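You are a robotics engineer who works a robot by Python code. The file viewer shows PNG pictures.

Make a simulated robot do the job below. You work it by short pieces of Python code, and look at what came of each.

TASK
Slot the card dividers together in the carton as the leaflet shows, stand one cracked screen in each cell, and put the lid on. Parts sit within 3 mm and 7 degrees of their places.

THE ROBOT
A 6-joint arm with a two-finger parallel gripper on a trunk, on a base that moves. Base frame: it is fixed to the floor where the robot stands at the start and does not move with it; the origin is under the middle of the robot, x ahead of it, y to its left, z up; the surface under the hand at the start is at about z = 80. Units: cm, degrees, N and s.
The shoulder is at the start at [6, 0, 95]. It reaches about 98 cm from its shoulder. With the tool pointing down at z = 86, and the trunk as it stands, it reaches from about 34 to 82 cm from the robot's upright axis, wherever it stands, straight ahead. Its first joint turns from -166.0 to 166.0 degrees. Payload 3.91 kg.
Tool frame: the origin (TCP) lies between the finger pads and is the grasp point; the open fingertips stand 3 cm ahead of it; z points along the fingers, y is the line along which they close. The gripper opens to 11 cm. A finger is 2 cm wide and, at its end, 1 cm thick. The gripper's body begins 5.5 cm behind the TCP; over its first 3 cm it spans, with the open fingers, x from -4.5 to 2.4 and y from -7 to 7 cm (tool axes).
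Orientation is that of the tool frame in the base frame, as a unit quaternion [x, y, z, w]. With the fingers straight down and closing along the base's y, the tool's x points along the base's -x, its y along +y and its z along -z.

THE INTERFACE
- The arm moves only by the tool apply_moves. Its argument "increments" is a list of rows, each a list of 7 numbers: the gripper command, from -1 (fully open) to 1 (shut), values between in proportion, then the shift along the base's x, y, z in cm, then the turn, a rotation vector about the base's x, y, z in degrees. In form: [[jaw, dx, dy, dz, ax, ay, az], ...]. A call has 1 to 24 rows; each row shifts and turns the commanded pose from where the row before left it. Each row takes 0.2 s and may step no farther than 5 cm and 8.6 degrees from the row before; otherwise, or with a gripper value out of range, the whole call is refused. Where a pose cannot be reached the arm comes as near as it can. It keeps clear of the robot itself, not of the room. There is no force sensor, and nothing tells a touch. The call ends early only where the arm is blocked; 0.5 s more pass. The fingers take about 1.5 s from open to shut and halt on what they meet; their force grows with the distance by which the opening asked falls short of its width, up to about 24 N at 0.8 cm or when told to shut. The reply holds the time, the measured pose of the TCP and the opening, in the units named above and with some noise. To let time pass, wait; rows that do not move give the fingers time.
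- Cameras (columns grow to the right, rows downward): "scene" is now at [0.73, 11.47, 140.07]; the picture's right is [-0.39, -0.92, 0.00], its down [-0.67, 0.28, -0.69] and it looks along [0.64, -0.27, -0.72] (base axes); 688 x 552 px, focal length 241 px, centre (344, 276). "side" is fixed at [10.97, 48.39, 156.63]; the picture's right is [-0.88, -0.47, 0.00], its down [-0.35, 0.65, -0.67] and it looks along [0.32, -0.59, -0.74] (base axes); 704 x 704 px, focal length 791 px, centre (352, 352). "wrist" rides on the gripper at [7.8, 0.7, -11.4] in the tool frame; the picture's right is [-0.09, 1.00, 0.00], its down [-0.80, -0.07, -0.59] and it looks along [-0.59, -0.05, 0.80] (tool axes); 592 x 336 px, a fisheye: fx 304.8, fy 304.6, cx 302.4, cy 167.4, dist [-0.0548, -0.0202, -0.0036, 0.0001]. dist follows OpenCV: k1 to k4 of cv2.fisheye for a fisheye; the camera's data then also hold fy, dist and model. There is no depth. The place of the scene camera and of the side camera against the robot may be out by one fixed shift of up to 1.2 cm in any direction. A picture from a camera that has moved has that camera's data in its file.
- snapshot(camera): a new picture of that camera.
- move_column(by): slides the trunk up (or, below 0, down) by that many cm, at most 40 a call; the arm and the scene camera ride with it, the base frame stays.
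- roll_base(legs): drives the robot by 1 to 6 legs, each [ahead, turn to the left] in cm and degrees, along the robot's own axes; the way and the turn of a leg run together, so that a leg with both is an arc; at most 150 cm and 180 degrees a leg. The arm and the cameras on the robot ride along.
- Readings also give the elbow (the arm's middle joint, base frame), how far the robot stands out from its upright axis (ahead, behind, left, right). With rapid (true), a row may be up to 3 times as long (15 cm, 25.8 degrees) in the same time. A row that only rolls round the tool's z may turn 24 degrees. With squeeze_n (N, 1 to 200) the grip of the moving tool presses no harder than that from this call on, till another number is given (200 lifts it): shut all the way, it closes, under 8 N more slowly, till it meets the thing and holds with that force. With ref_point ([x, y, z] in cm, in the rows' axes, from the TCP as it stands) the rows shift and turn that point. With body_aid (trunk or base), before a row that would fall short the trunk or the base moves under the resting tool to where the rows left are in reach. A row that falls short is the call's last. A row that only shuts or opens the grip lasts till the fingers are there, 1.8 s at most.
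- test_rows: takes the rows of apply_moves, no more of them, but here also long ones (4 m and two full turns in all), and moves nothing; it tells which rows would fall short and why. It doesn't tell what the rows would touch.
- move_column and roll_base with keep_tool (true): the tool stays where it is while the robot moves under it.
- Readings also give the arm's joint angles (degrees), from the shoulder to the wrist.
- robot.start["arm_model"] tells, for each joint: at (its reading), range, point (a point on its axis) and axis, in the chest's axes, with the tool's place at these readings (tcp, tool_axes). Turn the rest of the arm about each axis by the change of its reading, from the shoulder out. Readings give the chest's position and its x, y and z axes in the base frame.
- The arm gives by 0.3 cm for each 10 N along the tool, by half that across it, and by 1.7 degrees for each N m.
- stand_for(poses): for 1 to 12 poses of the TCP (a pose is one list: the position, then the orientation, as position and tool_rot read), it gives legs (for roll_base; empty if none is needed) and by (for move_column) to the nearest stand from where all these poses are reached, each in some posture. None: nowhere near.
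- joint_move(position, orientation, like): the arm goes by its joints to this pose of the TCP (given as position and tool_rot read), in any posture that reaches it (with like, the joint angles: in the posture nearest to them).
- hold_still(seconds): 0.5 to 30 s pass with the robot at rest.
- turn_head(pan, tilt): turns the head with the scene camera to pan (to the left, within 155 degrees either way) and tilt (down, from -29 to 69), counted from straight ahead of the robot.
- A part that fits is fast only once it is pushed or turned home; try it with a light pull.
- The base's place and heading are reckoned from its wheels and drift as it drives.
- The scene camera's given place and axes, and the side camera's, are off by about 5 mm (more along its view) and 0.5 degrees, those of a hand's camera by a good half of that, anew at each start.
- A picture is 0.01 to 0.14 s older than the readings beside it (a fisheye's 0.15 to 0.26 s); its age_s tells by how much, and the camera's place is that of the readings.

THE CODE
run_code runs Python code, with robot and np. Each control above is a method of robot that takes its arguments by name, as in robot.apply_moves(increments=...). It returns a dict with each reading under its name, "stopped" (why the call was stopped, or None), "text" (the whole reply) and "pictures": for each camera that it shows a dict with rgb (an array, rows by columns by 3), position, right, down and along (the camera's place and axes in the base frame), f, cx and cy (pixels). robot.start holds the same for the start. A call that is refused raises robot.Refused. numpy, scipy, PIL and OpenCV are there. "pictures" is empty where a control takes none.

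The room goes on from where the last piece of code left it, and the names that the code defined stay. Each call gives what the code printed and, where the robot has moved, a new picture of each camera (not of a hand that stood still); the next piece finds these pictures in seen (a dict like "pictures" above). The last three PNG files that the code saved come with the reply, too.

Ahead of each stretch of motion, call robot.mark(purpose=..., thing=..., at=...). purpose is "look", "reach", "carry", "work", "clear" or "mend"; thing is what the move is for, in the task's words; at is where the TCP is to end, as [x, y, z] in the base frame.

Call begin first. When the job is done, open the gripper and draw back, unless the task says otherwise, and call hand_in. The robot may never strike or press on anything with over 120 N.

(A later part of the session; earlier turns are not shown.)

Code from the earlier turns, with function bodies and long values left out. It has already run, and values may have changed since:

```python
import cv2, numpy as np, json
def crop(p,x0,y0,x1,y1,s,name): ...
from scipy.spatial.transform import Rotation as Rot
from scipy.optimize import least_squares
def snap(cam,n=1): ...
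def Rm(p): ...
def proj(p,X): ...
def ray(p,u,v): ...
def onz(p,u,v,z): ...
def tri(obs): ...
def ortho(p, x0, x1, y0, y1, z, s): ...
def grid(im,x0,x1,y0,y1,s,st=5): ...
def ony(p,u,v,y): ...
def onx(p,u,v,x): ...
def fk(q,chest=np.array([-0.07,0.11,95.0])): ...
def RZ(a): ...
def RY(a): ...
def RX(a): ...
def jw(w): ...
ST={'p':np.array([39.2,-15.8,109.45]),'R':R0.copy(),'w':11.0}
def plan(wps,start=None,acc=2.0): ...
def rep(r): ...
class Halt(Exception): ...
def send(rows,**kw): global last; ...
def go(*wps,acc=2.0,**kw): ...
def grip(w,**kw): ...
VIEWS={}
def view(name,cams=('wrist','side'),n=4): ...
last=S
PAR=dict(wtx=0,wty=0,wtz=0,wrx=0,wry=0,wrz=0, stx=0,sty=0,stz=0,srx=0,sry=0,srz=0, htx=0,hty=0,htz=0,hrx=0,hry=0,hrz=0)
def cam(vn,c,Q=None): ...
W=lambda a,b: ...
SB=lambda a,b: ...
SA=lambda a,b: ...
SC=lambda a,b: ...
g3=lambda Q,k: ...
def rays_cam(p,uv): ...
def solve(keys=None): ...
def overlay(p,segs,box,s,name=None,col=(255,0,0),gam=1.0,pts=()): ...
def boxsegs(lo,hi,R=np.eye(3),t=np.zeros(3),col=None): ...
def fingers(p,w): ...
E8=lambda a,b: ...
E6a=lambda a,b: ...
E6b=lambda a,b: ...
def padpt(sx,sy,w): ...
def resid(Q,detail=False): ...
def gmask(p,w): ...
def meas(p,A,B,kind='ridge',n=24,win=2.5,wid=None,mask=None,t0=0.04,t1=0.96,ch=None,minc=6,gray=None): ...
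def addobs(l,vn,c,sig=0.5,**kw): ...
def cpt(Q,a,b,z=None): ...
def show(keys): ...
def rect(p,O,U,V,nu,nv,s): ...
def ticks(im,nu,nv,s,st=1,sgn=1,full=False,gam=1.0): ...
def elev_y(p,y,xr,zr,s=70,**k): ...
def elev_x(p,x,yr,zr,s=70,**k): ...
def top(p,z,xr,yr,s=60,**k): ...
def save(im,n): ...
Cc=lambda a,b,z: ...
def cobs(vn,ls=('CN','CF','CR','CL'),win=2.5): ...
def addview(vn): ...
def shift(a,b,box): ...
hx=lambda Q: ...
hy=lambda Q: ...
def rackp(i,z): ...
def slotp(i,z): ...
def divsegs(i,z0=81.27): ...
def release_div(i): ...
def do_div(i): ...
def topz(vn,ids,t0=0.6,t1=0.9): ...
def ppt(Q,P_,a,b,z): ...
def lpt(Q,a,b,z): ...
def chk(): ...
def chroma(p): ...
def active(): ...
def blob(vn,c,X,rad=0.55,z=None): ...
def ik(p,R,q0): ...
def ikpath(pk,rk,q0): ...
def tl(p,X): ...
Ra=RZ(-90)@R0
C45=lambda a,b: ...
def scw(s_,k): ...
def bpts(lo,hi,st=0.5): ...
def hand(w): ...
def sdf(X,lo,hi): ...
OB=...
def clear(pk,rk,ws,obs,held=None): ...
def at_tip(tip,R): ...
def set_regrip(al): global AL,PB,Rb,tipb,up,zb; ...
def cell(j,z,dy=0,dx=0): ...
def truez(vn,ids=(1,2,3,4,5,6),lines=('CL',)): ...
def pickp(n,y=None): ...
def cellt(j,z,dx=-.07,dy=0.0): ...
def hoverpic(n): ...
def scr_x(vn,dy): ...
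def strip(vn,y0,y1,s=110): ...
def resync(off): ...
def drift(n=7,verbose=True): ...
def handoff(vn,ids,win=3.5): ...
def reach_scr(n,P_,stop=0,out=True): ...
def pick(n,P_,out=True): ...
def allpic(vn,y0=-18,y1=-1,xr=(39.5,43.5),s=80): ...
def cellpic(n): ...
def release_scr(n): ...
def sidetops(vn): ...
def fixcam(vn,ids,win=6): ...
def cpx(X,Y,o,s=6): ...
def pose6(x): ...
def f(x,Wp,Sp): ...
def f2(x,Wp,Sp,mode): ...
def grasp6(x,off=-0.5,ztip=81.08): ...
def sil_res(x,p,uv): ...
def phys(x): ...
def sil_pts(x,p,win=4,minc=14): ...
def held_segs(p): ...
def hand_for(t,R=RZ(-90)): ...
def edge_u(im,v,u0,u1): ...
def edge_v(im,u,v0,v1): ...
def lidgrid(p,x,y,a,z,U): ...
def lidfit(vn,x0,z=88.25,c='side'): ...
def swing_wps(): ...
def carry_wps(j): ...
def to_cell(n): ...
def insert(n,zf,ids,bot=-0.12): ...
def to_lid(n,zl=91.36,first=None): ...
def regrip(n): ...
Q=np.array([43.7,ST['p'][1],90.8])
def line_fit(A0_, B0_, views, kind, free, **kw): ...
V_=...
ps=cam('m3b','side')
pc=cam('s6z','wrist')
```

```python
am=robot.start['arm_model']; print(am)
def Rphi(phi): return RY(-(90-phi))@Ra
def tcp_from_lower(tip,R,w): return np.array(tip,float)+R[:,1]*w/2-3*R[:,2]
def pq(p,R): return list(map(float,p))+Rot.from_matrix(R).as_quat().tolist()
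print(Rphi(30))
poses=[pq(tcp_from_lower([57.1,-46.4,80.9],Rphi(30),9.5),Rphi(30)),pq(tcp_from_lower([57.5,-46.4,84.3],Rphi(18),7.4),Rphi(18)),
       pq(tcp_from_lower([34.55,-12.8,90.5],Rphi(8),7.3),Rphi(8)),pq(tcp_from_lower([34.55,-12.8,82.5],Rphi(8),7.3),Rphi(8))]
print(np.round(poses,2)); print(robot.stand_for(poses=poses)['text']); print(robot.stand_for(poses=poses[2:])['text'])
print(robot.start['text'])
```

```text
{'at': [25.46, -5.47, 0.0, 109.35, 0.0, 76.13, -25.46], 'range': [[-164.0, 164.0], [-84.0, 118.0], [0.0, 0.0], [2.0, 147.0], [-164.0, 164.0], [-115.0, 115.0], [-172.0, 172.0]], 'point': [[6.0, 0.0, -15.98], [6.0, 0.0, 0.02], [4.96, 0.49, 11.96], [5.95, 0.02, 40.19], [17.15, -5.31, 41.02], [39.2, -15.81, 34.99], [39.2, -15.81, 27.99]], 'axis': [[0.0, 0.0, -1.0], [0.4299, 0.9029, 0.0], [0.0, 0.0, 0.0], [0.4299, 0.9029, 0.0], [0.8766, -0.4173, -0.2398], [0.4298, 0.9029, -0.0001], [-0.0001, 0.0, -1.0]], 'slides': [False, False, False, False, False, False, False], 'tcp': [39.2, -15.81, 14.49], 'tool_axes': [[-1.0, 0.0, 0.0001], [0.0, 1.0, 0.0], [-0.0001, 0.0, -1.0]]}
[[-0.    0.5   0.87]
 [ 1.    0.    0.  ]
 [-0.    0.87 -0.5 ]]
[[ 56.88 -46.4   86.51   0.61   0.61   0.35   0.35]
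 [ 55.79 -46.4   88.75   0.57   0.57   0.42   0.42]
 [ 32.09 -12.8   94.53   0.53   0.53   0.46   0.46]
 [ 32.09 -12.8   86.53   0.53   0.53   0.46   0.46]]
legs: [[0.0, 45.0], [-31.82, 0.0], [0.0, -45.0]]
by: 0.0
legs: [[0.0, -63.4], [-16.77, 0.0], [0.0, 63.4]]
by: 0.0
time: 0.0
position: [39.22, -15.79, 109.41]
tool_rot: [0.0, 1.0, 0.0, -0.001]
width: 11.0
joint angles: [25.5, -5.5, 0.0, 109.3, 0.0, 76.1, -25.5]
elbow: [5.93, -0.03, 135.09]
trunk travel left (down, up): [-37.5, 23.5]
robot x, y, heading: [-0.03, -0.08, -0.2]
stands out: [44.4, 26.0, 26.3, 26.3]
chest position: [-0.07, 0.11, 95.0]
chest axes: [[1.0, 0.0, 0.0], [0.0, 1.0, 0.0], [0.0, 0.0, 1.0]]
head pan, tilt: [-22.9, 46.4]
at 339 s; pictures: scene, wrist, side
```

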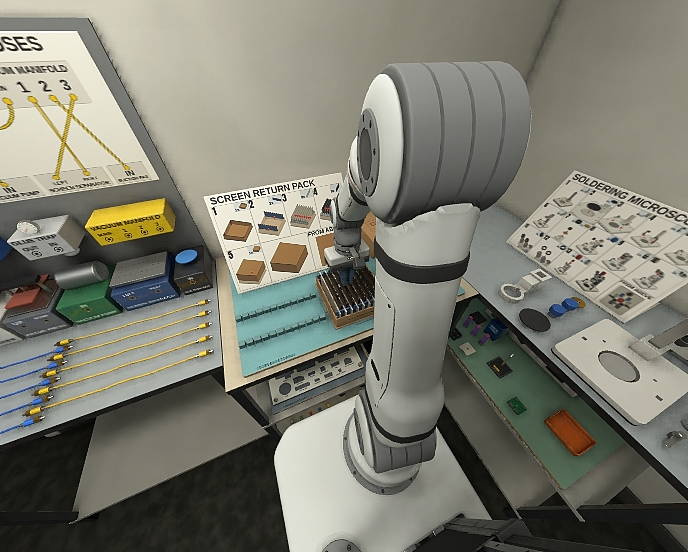

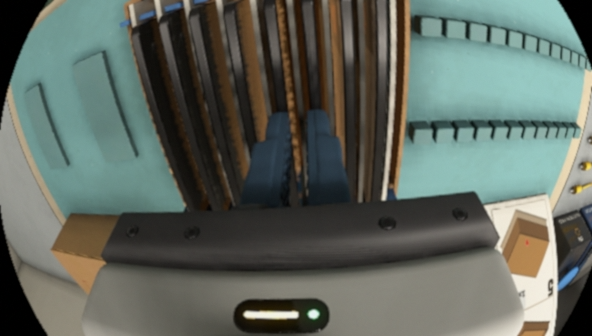

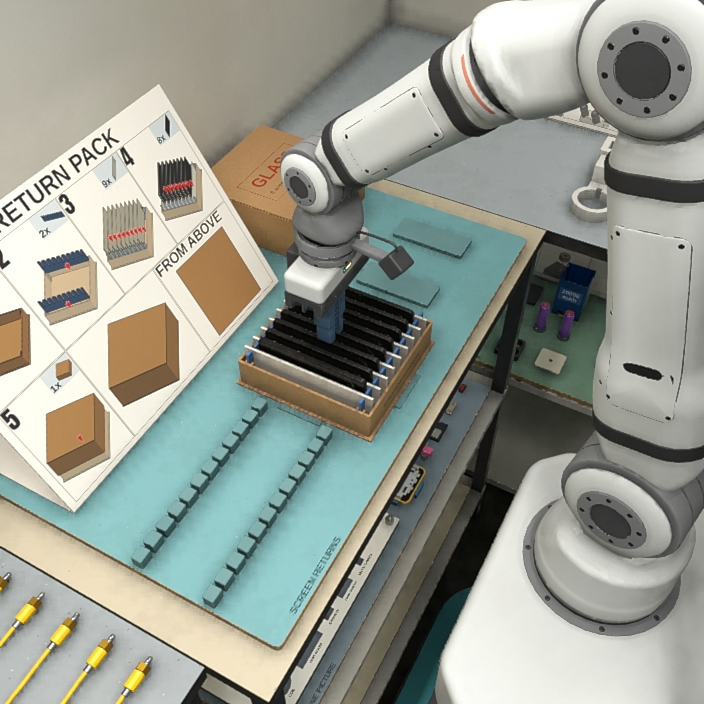

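```python
q0=np.array([49.2,34.7,0,126.4,127.6,71.4,-75.2])
KP=[(tcp_from_lower([52,-46.4,85],Rphi(35),9.5),Rphi(35)),(tcp_from_lower([57.1,-46.4,80.9],Rphi(35),9.5),Rphi(35)),(tcp_from_lower([57.5,-46.4,84.3],Rphi(18),7.4),Rphi(18)),(tcp_from_lower([55,-44,91],Rphi(8),7.3),Rphi(8)),
    (tcp_from_lower([34.55,-12.8,90.5],Rphi(8),7.3),Rphi(8)),(tcp_from_lower([34.55,-12.8,82.5],Rphi(8),7.3),Rphi(8)),(tcp_from_lower([32,-12.8,82.5],Rphi(8),9),Rphi(8))]
for b,h in [(20,0),(20,12),(24,0),(24,12),(26,0),(26,8),(28,0),(28,8)]:
    pk_=np.array([p+[b,0,-h] for p,R in KP]); rk_=Rot.from_matrix([R for p,R in KP])
    qs=ikpath(pk_,rk_,q0); print(b,h); print(np.round(qs[:,[0,1,3,4,5,6]]).astype(int).tolist())
```

```text
20 0
[[43, 52, 67, 69, 37, -3], [40, 61, 55, 65, 36, 3], [43, 58, 66, 102, 41, -32], [44, 49, 80, 117, 50, -45], [27, 17, 147, 152, 68, -83], [27, 33, 147, 153, 82, -90], [29, 31, 150, 151, 83, -91]]
20 12
[[43, 61, 68, 83, 34, -20], [40, 72, 53, 77, 33, -11], [43, 70, 63, 111, 44, -44], [44, 61, 78, 123, 55, -56], [27, 41, 145, 154, 88, -93], [27, 56, 139, 154, 96, -97], [29, 56, 143, 151, 99, -99]]
24 0
[[41, 57, 57, 63, 37, 6], [38, 68, 40, 56, 38, 16], [41, 63, 56, 97, 39, -24], [41, 53, 71, 115, 46, -41], [23, 20, 142, 154, 65, -82], [23, 34, 141, 156, 78, -88], [25, 32, 145, 155, 79, -89]]
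24 12
[[41, 66, 58, 76, 34, -10], [38, 79, 37, 65, 34, 4], [41, 75, 52, 106, 40, -36], [41, 64, 70, 123, 51, -52], [23, 42, 139, 157, 83, -90], [23, 56, 134, 157, 91, -94], [25, 55, 138, 155, 94, -95]]
26 0
[[40, 60, 51, 59, 38, 12], [37, 74, 28, 50, 41, 24], [40, 66, 50, 94, 37, -19], [40, 56, 67, 114, 44, -39], [22, 21, 139, 155, 64, -82], [22, 35, 138, 157, 75, -87], [24, 33, 142, 156, 77, -88]]
26 8
[[40, 65, 52, 68, 35, 1], [37, 80, 28, 55, 37, 17], [40, 73, 48, 100, 38, -28], [40, 63, 66, 120, 47, -47], [22, 35, 138, 157, 75, -87], [22, 49, 134, 158, 85, -91], [24, 47, 138, 157, 87, -92]]
28 0
[[39, 64, 43, 55, 39, 18], [36, 82, 11, 43, 45, 34], [39, 70, 42, 89, 36, -12], [39, 58, 62, 113, 43, -36], [21, 23, 135, 156, 62, -81], [21, 36, 135, 158, 73, -87], [22, 33, 139, 157, 75, -87]]
28 8
[[39, 69, 45, 63, 35, 7], [36, 88, 11, 47, 41, 29], [39, 77, 39, 95, 37, -20], [39, 65, 61, 119, 45, -44], [21, 36, 135, 158, 73, -87], [21, 49, 131, 159, 82, -90], [22, 47, 135, 158, 85, -91]]
at 339 s; pictures: none, as the robot has not moved
```

```python
def long_rows(poses,w=7.3,start=None):
    p,R=start or (ST['p'],ST['R']); rows=[]
    for p2,R2 in poses:
        rows.append([jw(w)]+list(map(float,np.array(p2)-p))+np.degrees(Rot.from_matrix(R2@R.T).as_rotvec()).tolist()); p,R=np.array(p2),R2
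    return rows
b=25
seq=[(np.array([50,-20,100.]),Rphi(60))]+[(p+[b,0,0],R) for p,R in KP]
print(robot.test_rows(increments=long_rows(seq))['text'][:600])
O2={'lid':OB['lid'],'carton':([34.6,-18.5,81],[52.8,-1.05,88.1]),'wall':([79.5,-120,70],[90,60,200])}
Rp=Rphi(60); Pp=at_tip([66.9,-22.95,86.1],Rp); print(Pp)
p0=ST['p'].copy()
wpsA=[dict(p=p0+[0,0,1.0],v=.4,r=.1),dict(p=p0+[0,-.3,3.5],v=2,r=1.5),dict(p=[54,-22.5,95],R=Rphi(72),r=4),dict(p=Pp+[-1.5,0,4.2],R=Rp,r=1.5,v=3.5),dict(p=Pp,v=1.5)]
rows,e,pk,rk=plan(wpsA); print(len(rows),clear(pk[3:],rk[3:],[.9]*len(pk),O2)); print(robot.test_rows(increments=rows)['text'][:200])
print(np.round(ikpath(pk,rk,np.array(last['joint angles']))[::3]))
```

```text
every row is in reach
[ 65.4  -22.95  88.7 ]
22 {('fing', 'carton'): (0.99, 0), ('fing', 'lid'): (0.2, 19)}
every row is in reach
[[ 12.   8.   0. 126.  -0.  46. -12.]
 [ 12.   7.   0. 125.  -0.  48. -12.]
 [ 16.   7.   0. 121.   3.  51.  -6.]
 [ 21.  10.   0. 117.   8.  49.   9.]
 [ 25.  12.   0. 113.  12.  45.  27.]
 [ 28.  15.   0. 109.  13.  41.  47.]
 [ 26.  24.   0. 102.  24.  31.  46.]
 [ 25.  30.   0. 100.  29.  26.  41.]]
at 339 s; pictures: scene, wrist, side
```

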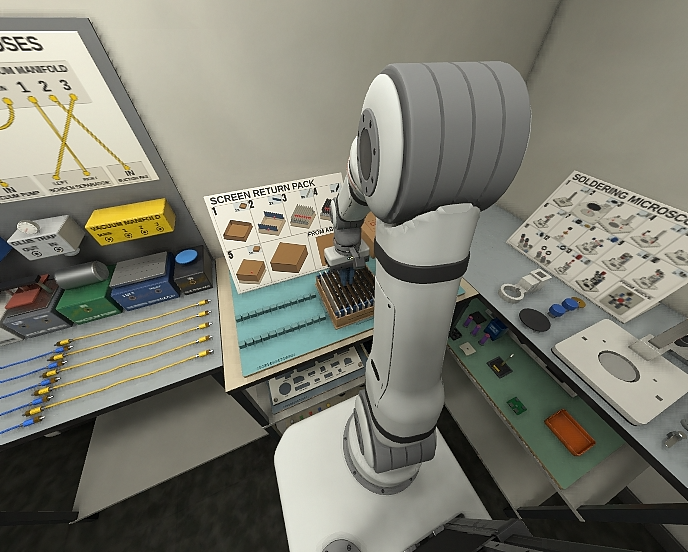

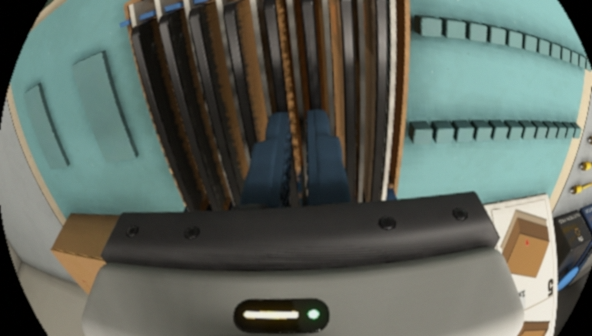

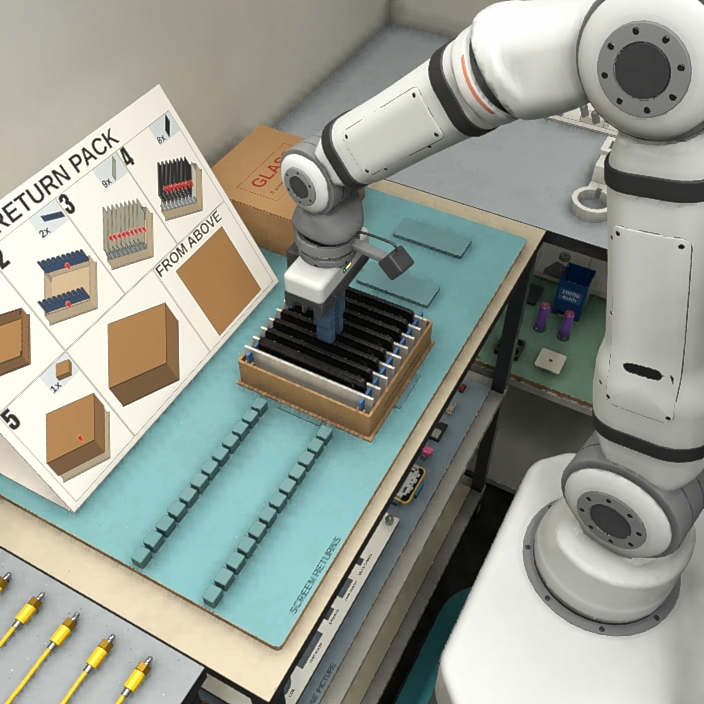

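```python
p0=ST['p'].copy()
robot.mark(purpose='clear',thing='cracked screens',at=(p0+[0,0,1.4]).tolist())
go(dict(p=p0+[0,0,.7],v=.35,r=.1),dict(p=p0+[0,0,1.4],v=.7))
view('m3c',n=4); addview('m3c'); fixcam('m3c',[1,3,4,5,6,8,9])
save(top(cam('m3c','wrist'),88.05,(35.5,43),(-18,-2),85,gam=.6,st=1),'a.png')
im=top(cam('m3c','side'),88.05,(35,52.5),(-18,0),62,gam=.6,st=1); save(im,'b.png')
```

```text
t 340.0 pos [43.62, -7.99, 92.2] err [-0.08  0.24  0.  ] rot err [-0.11 -0.11  0.13] w 0.82 q [12.0, 6.4, 0.0, 125.0, 0.0, 48.5, -12.1] chz 94.94  
m3c off [0.11 0.04] 4
at 340 s; pictures: scene, wrist, side, a.png, b.png
```

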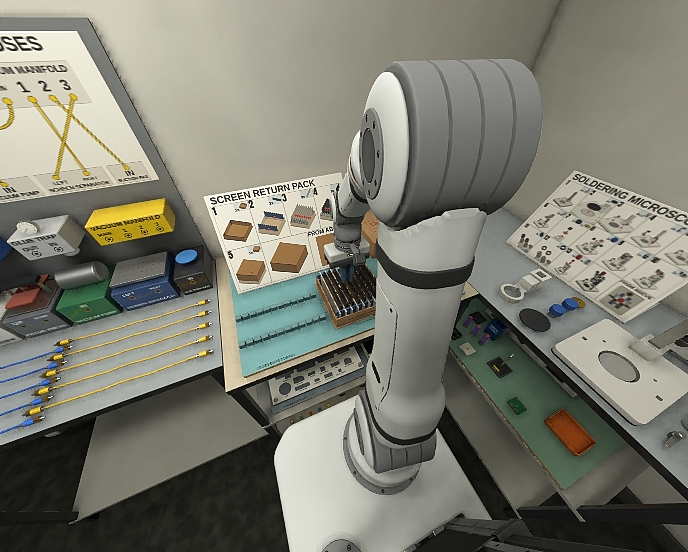

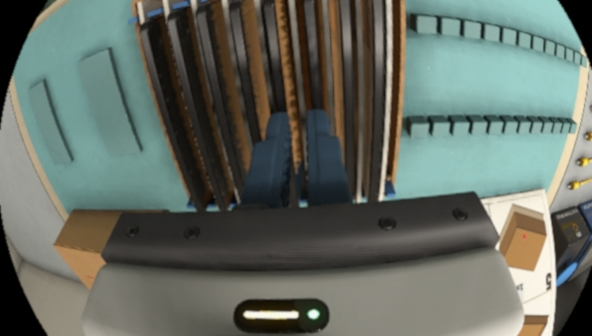

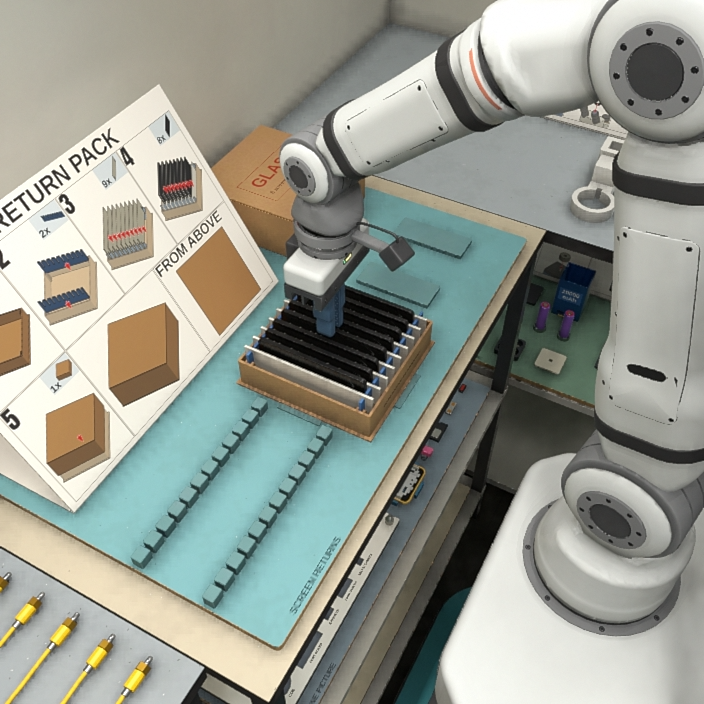

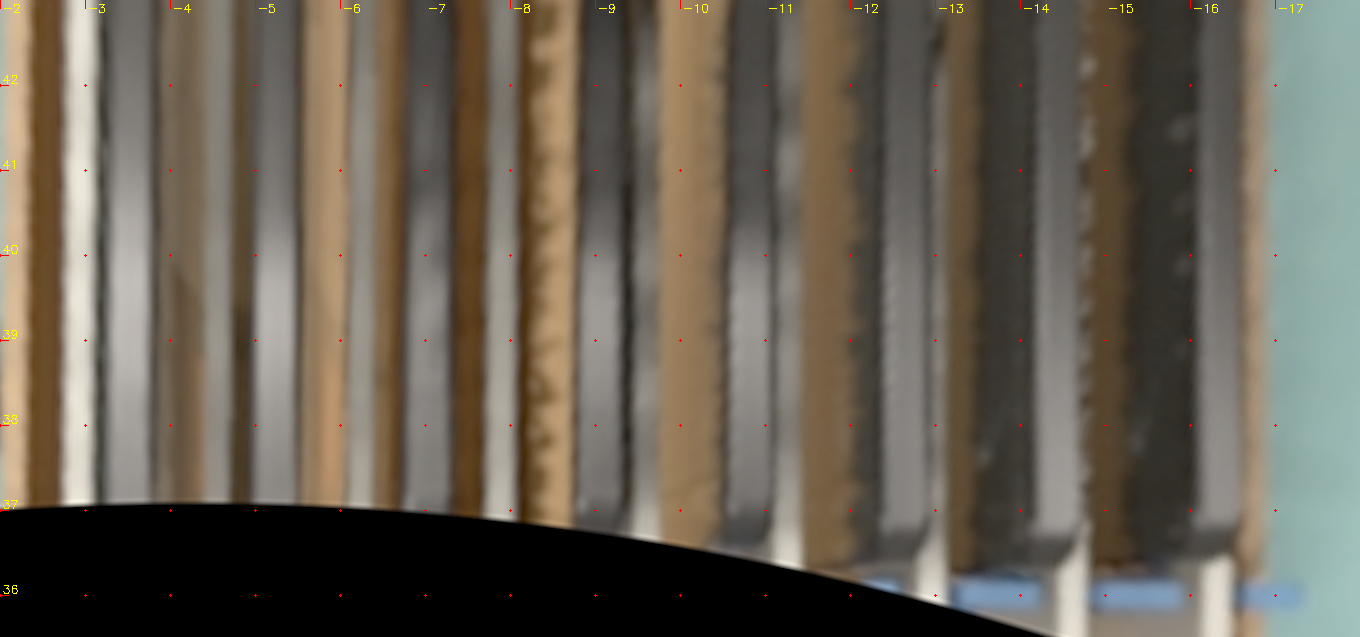

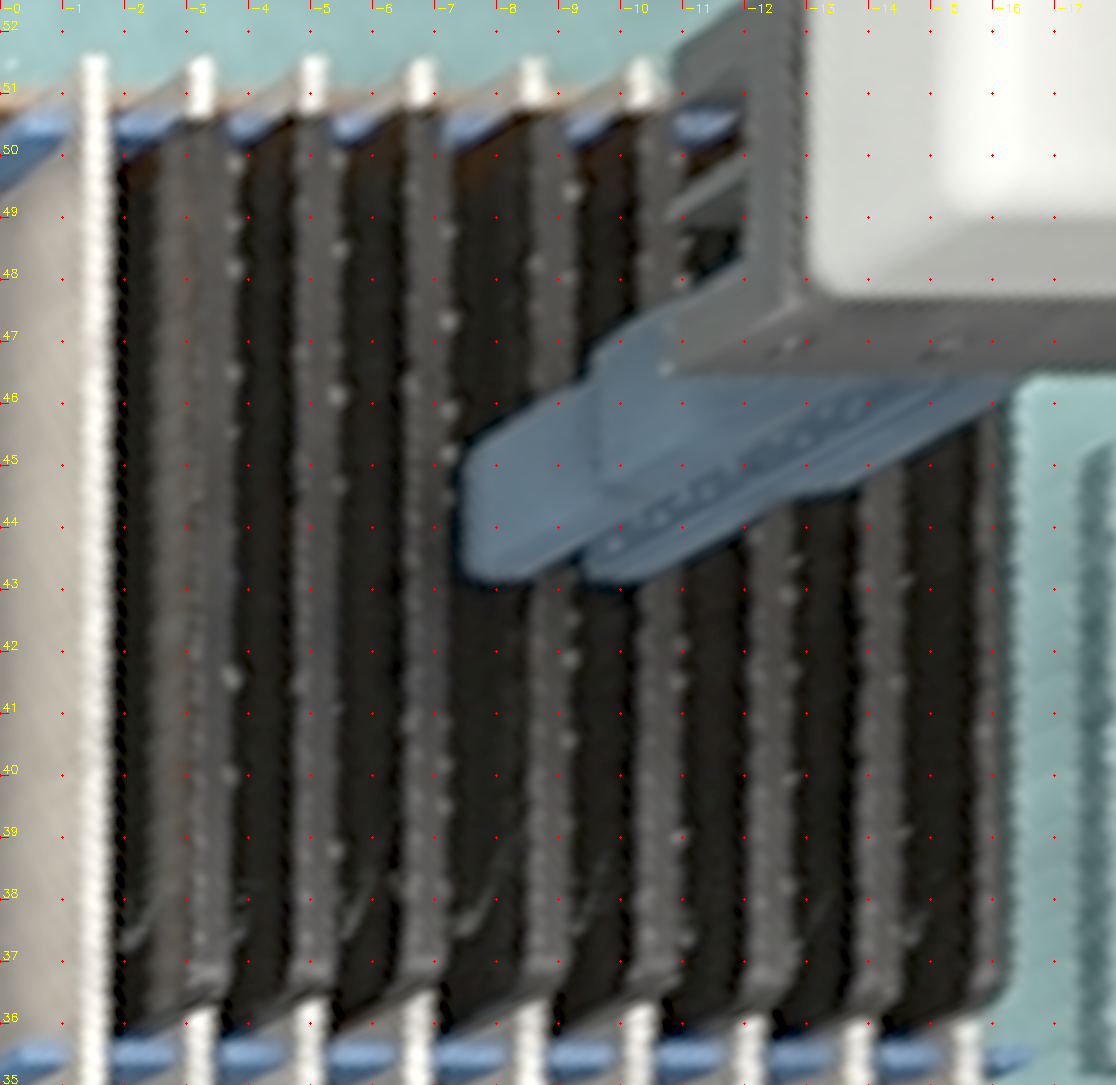

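```python
p0=ST['p'].copy(); Pp=at_tip([66.9,-22.85,86.1],Rp)
wpsA=[dict(p=p0+[0,-.3,2.4],v=2,r=1.5),dict(p=[54,-22.4,95],R=Rphi(72),r=4),dict(p=Pp+[-1.5,0,4.2],R=Rp,r=1.5,v=3.5),dict(p=Pp,v=1.5)]
rows,e,pk,rk=plan(wpsA); res=clear(pk[1:],rk[1:],[.9]*len(pk),O2); print(len(rows),res)
robot.mark(purpose='reach',thing='lid: fingers beside its left wall',at=Pp.tolist())
send(rows); view('l0',n=3); addview('l0')
overlay(cam('l0','side'),[],(170,80,400,290),5,'a.png',gam=.9)
```

```text
19 {('fing', 'lid'): (0.3, 18)}
t 344.2 pos [65.33, -22.6, 88.72] err [-0.07  0.25  0.02] rot err [-0.08  0.16  0.31] w 0.82 q [24.8, 30.3, 0.0, 100.2, 29.9, 24.9, 40.5] chz 94.95
at 344 s; pictures: scene, wrist, side, a.png
```

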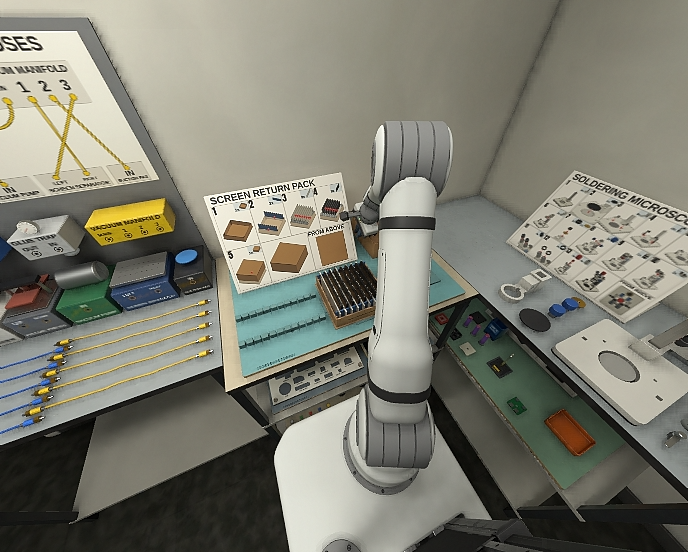

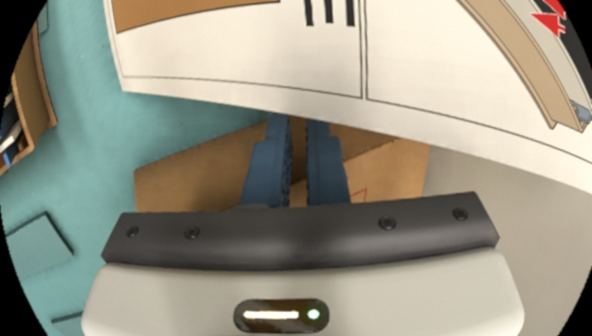

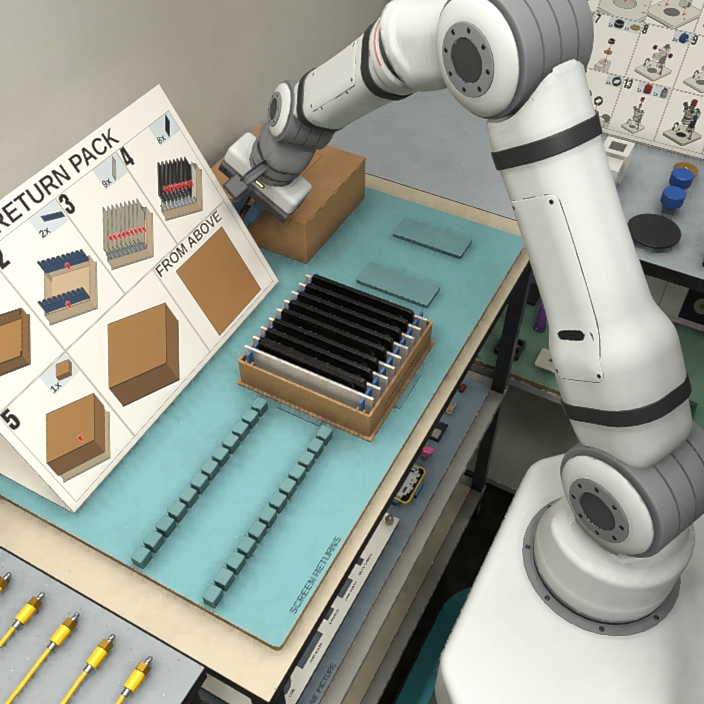

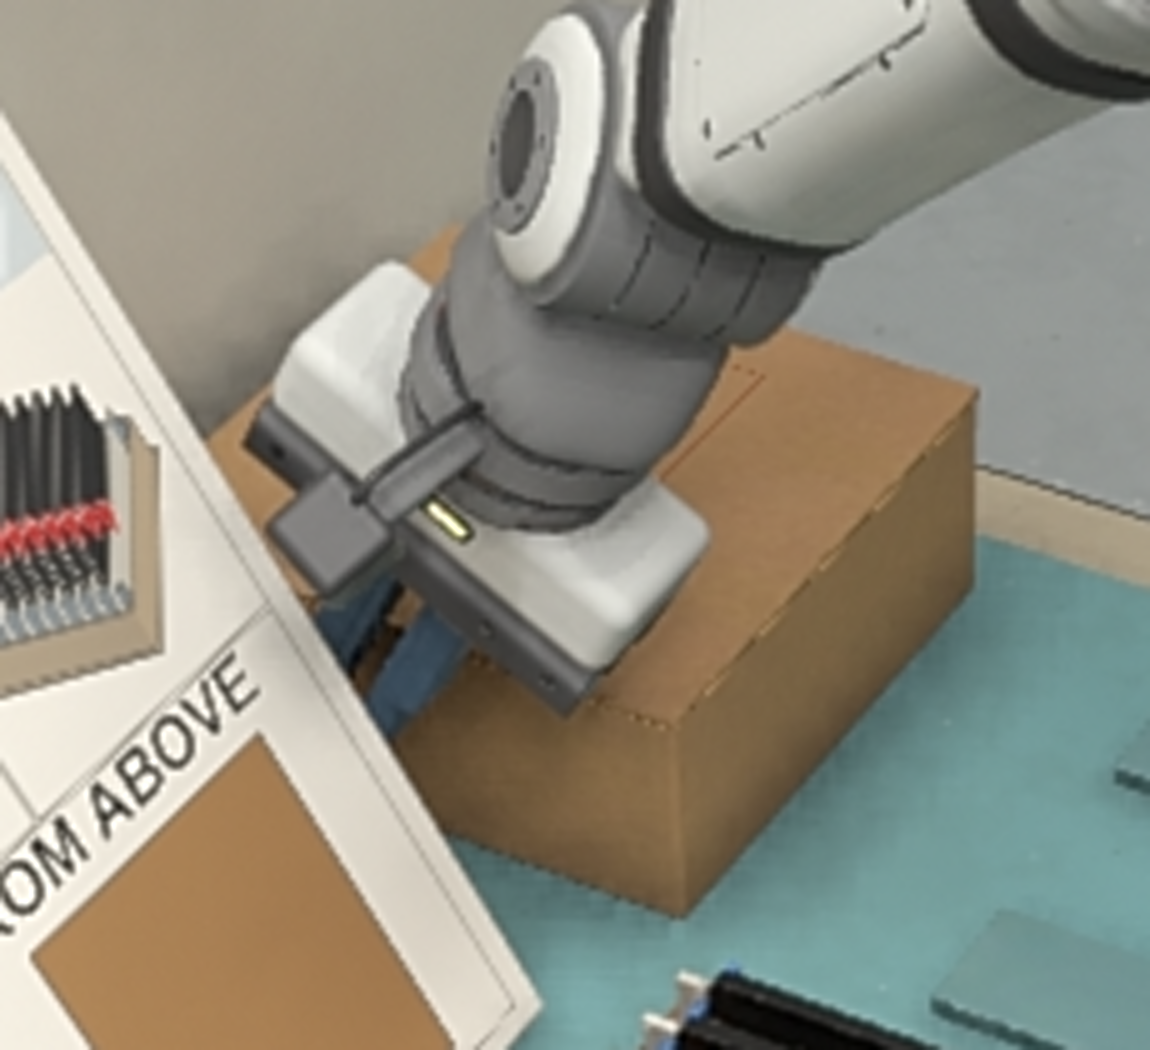

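```python
Pq=np.array([Pp[0],-33.6,Pp[2]])
robot.mark(purpose='work',thing='lid: push it half over the edge of the mat',at=Pq.tolist())
go(dict(p=Pp+[0,-1.0,0],v=.5,r=.1),dict(p=Pq+[0,1.2,0],v=1.2,r=.1),dict(p=Pq,v=.5),acc=.8)
view('l1',n=4); addview('l1')
def lidsegs(x,y,a,z0=81.0,h=7.25,col=(255,0,0)): return boxsegs([-9.455,-9.035,0],[9.455,9.035,h],RZ(a),np.array([x,y,z0]),col=col)
overlay(cam('l1','side'),lidsegs(66.23,-43.4,0.18),(220,70,450,280),5,'a.png',gam=.9)
overlay(cam('l1','wrist'),lidsegs(66.23,-43.4,0.18),(60,0,520,260),3,'b.png',gam=.9)
```

```text
t 347.2 pos [65.33, -33.5, 88.8] err [-0.07  0.1   0.1 ] rot err [0.02 0.1  0.26] w 0.82 q [34.3, 36.8, 0.0, 88.4, 30.9, 33.3, 32.6] chz 94.94
at 347 s; pictures: scene, wrist, side, a.png, b.png
```

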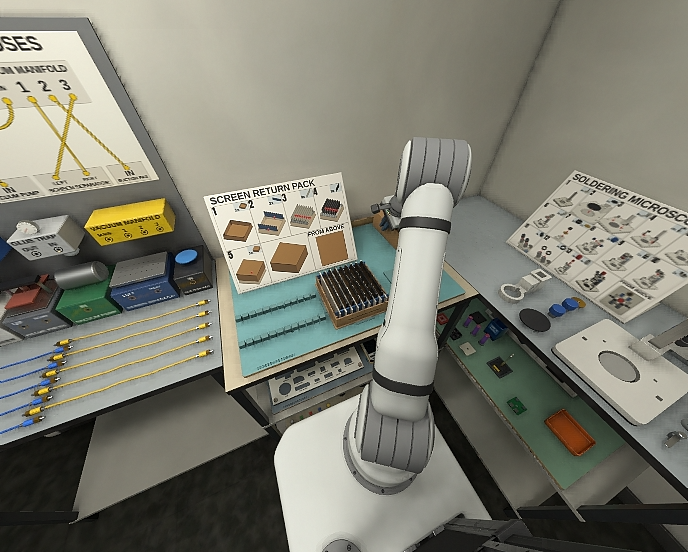

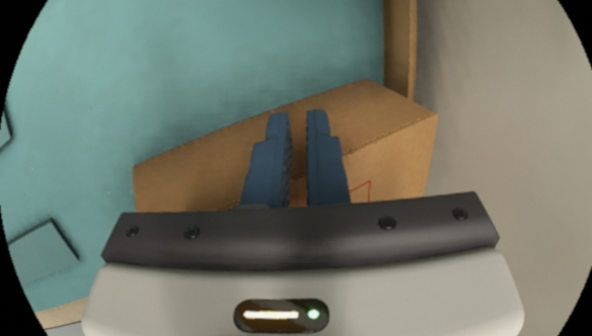

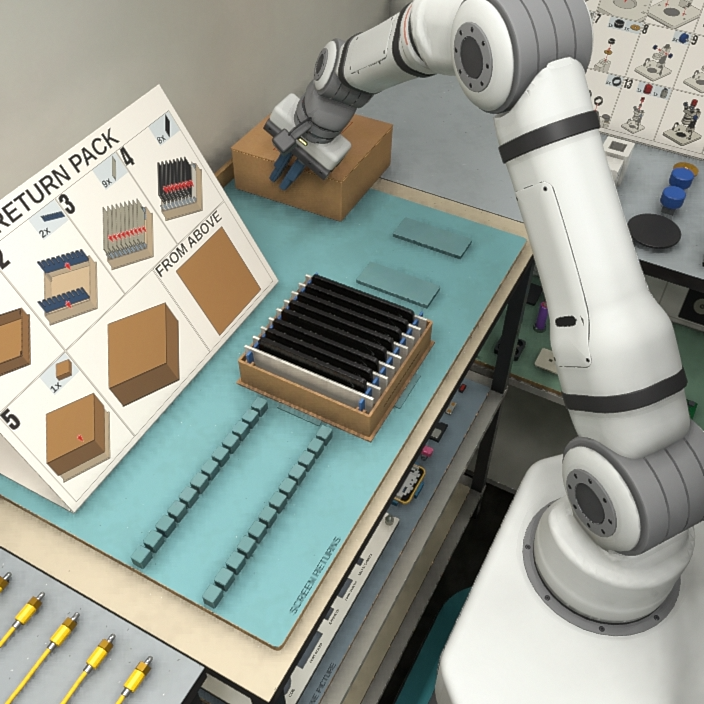

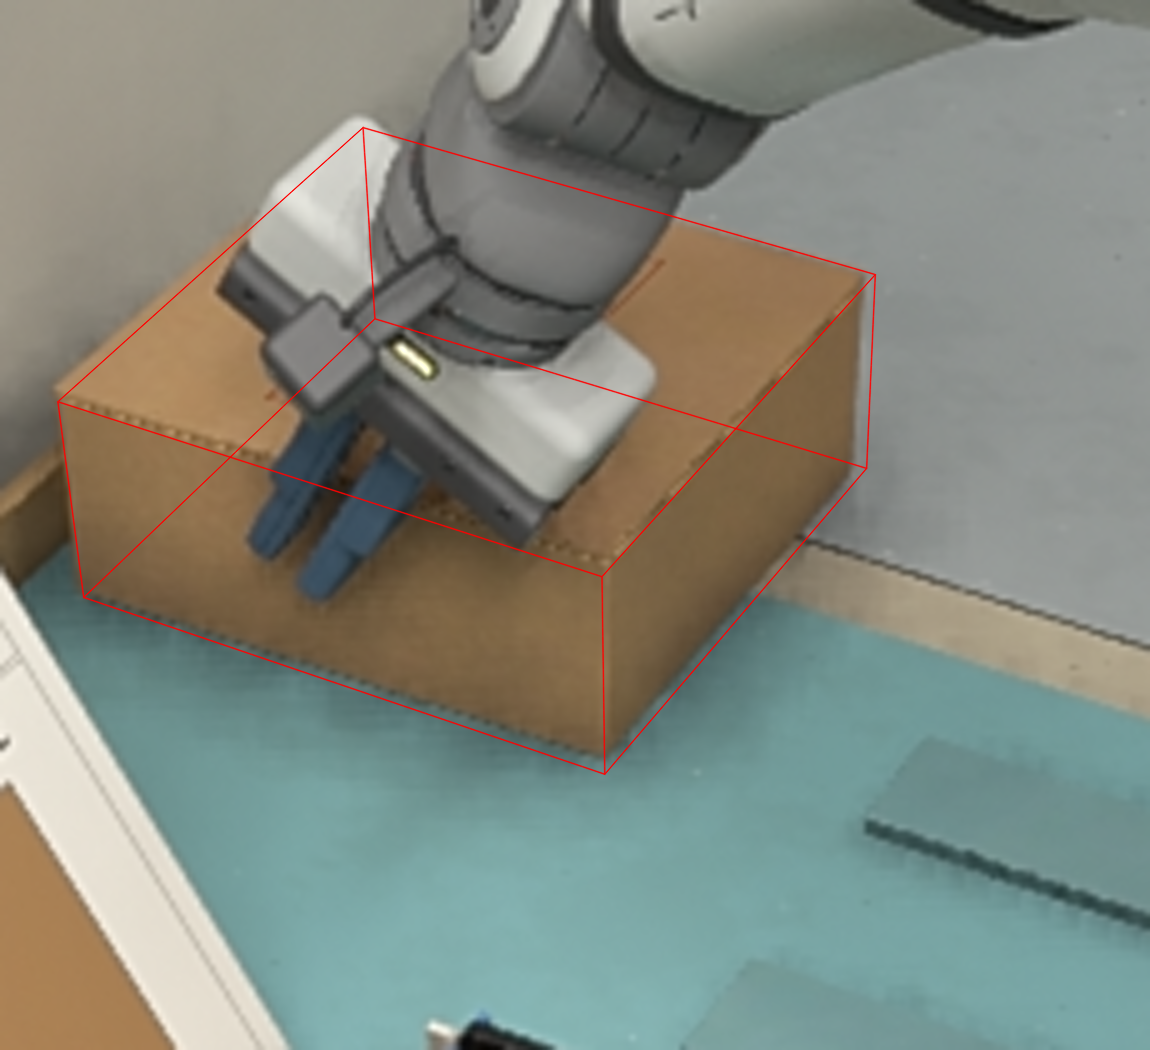

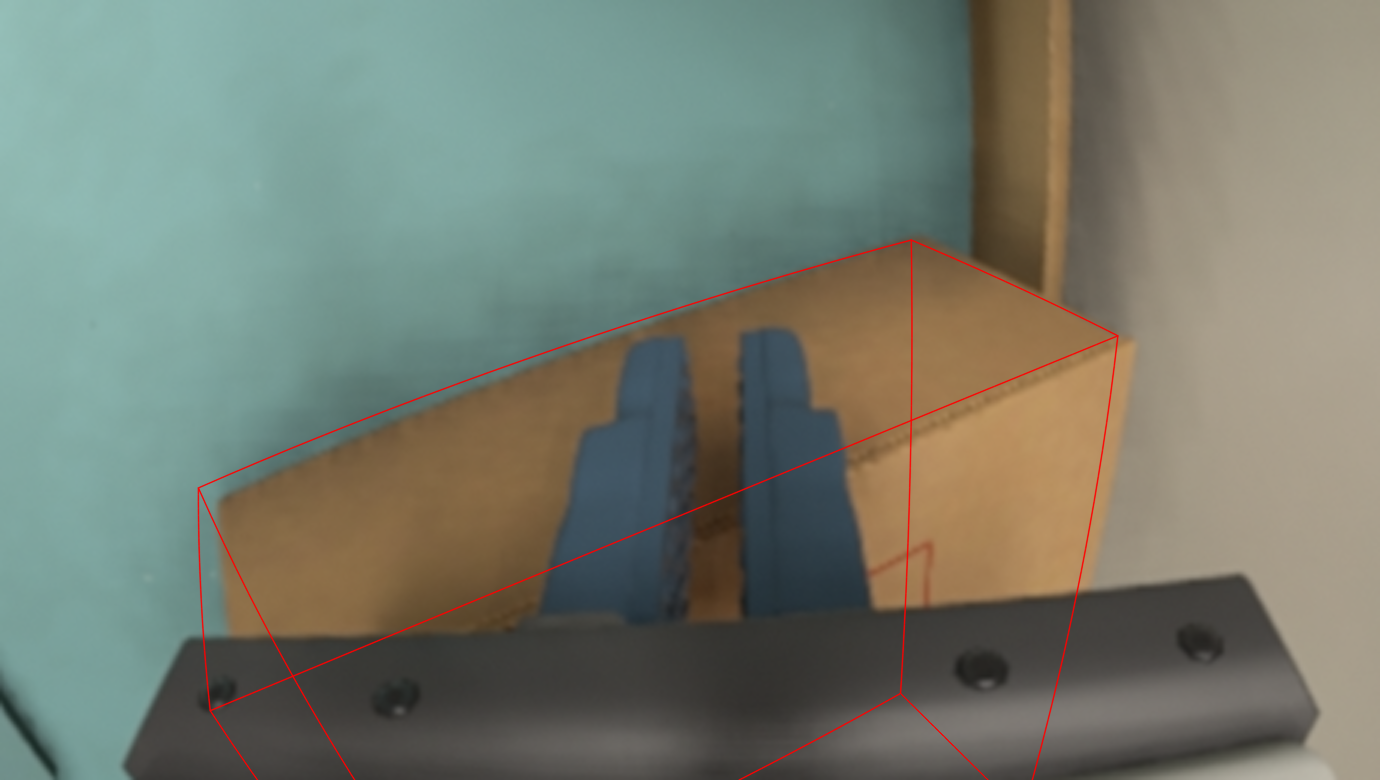

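```python
OB['lid']=([56.9,-52.8,81],[76.1,-34.5,88.27]); O2['lid']=OB['lid']; O2['table']=([29.1,-120,76],[90,60,81.0])
R35=Rphi(35); Ph=tcp_from_lower([53,-46.8,84.2],R35,10.2); print(Ph)
p0=ST['p'].copy()
wpsB=[dict(p=p0+[-.3,0.7,0.8],v=1.2,r=.6),dict(p=p0+[-3,0.5,6.3],v=3,r=2.5),dict(p=Ph+[-0.5,2.5,5.5],R=R35,w=10.2,r=3.0),dict(p=Ph,v=3)]
rows,e,pk,rk=plan(wpsB); ws=[.9]+[5.5*(1-r_[0]) for r_ in rows]; res=clear(pk[1:],rk[1:],ws[1:],O2); print(len(rows),res); print(robot.test_rows(increments=rows)['text'][:200])
assert min(v[0] for v in res.values())>0.2
robot.mark(purpose='reach',thing='lid: hand in front of its overhanging rim',at=Ph.tolist())
send(rows); view('l2',n=4); addview('l2')
robot.mark(purpose='look',thing='floor behind the robot, before backing up for the lid',at=Ph.tolist())
r=robot.turn_head(pan=120,tilt=62); print(r['text'][:500])
sc=robot.snapshot(camera='scene')['pictures']['scene']
fp=[([-51,26.3,0],[-51,-26.3,0]),([-51,26.3,0],[-26,26.3,0]),([-51,-26.3,0],[-26,-26.3,0]),([-26,26.3,0],[-26,-26.3,0])]
overlay(sc,fp,(0,0,688,552),2,'a.png',gam=.6)
```

```text
[ 53.47 -46.8   90.1 ]
10 {('fing', 'lid'): (0.32, 0)}
every row is in reach
t 349.7 pos [53.31, -46.58, 90.18] err [-0.16  0.22  0.08] rot err [-0.4   0.09  0.07] w 10.17 q [56.7, 36.1, 0.0, 98.3, 82.1, 43.6, -30.6] chz 94.95  
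time: 352.4
position: [53.32, -46.57, 90.19]
tool_rot: [0.626, 0.629, 0.324, 0.328]
width: 10.17
joint angles: [56.6, 36.1, 0.0, 98.3, 82.1, 43.6, -30.5]
elbow: [20.55, -22.31, 124.96]
trunk travel left (down, up): [-37.5, 23.5]
robot x, y, heading: [-0.03, -0.08, -0.2]
stands out: [59.4, 26.0, 27.2, 52.4]
chest position: [0.02, -0.0, 94.94]
chest axes: [[1.0, 0.0, -0.0001], [0.0, 1.0, 0.0], [0.0001, 0.0, 1.0]]
head pan, tilt: [120.1, 62.1]
at 352 s; pictures: scene, wrist, side, a.png
```

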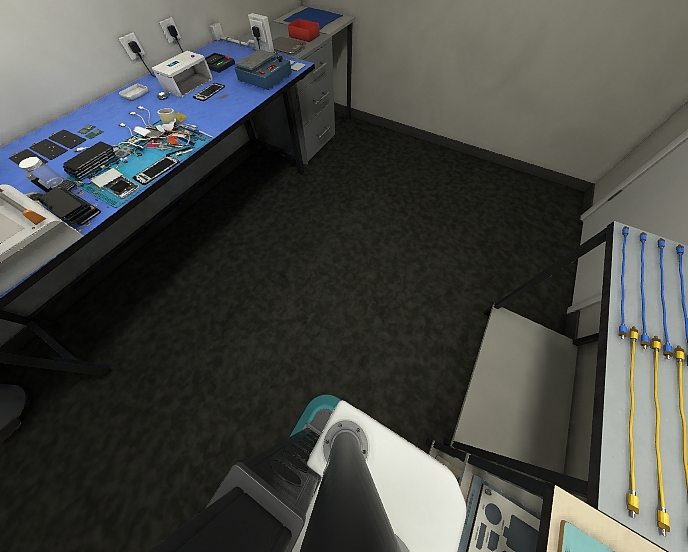

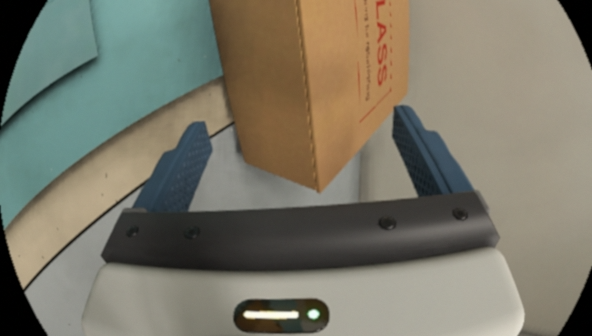

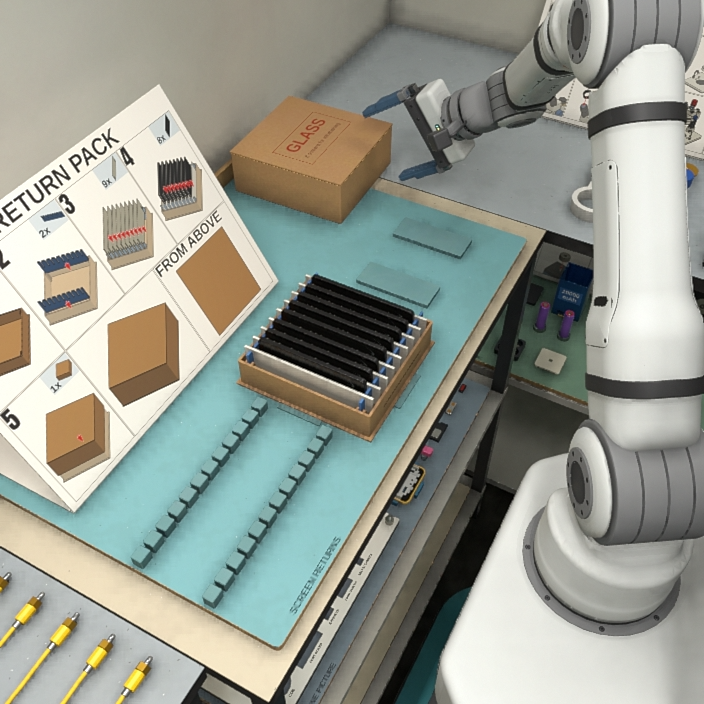

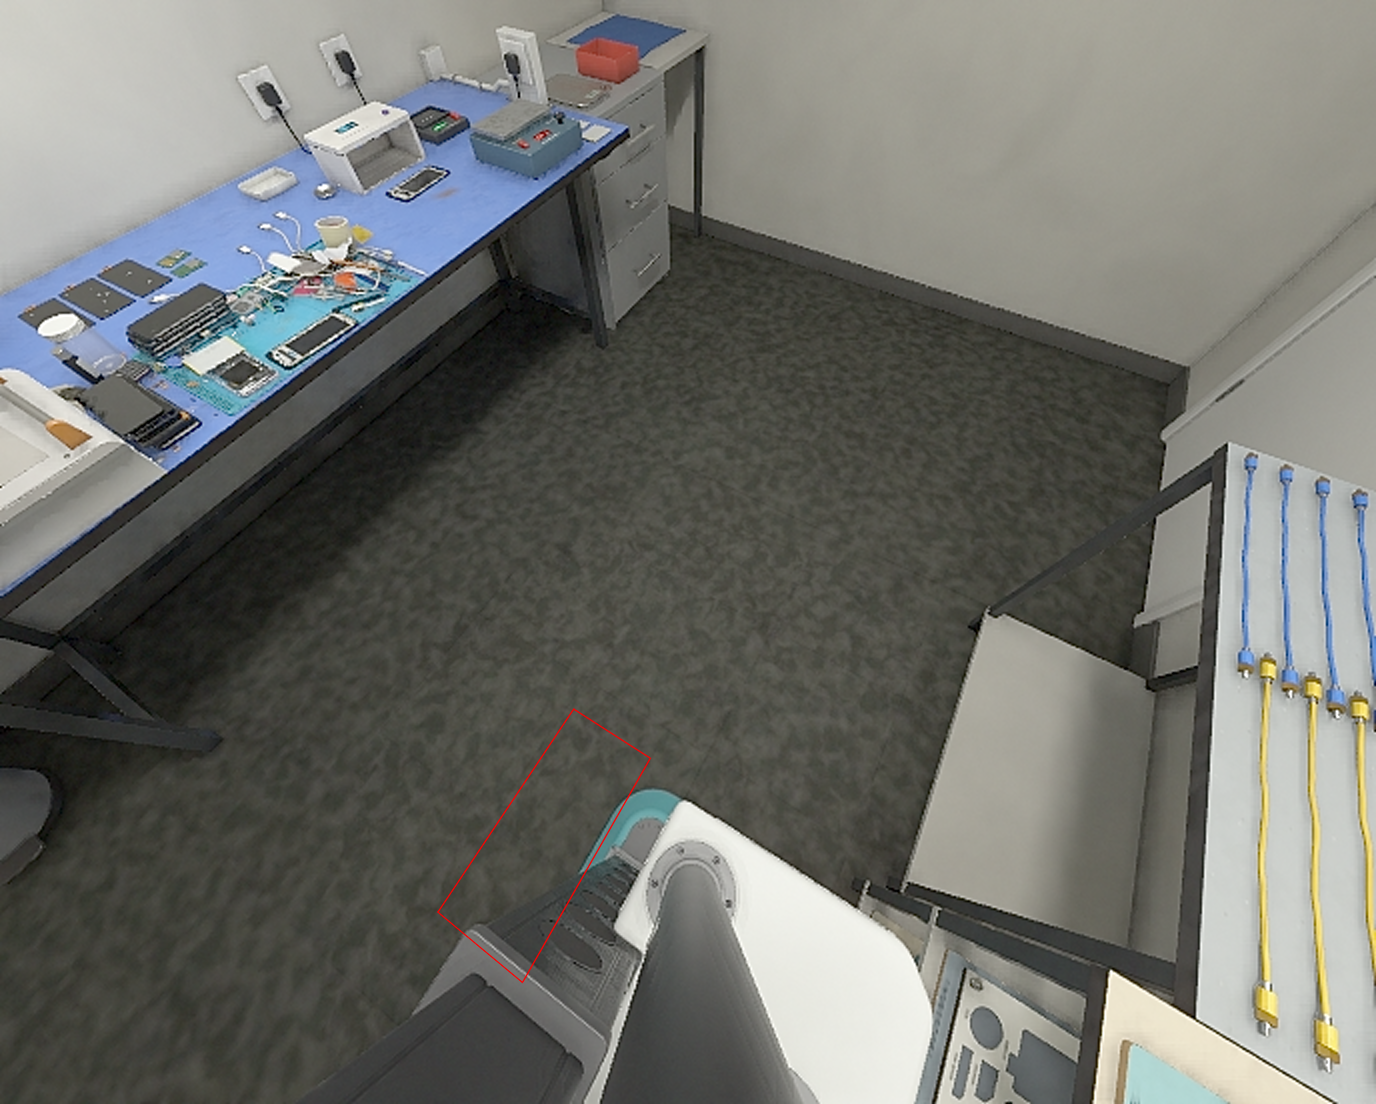

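```python
robot.turn_head(pan=-22,tilt=40)
robot.mark(purpose='reach',thing='lid: back the base so the hand can carry it level to the carton',at=Ph.tolist())
r=robot.roll_base(legs=[[-25,0]],keep_tool=True); print(r['text']); last=r
pre=dict(ST)
view('l3',n=4); addview('l3')
a=overlay(cam('l2','wrist'),[],(100,0,480,230),2,gam=.9); b=overlay(cam('l3','wrist'),[],(100,0,480,230),2,gam=.9); save(np.hstack([a,b]),'a.png')
```

```text
time: 360.6
position: [53.24, -46.37, 90.06]
tool_rot: [0.626, 0.629, 0.324, 0.328]
width: 10.17
joint angles: [39.9, 60.1, 0.0, 51.0, 59.3, 37.5, 10.8]
elbow: [8.88, -23.46, 111.73]
trunk travel left (down, up): [-37.5, 23.5]
robot x, y, heading: [-25.31, 0.23, -0.1]
stands out: [84.3, 26.0, 26.3, 51.8]
chest position: [-25.15, 0.01, 95.02]
chest axes: [[1.0, 0.0007, -0.0004], [-0.0007, 1.0, 0.0001], [0.0004, -0.0001, 1.0]]
head pan, tilt: [-21.9, 40.0]
at 361 s; pictures: scene, wrist, side, a.png
```

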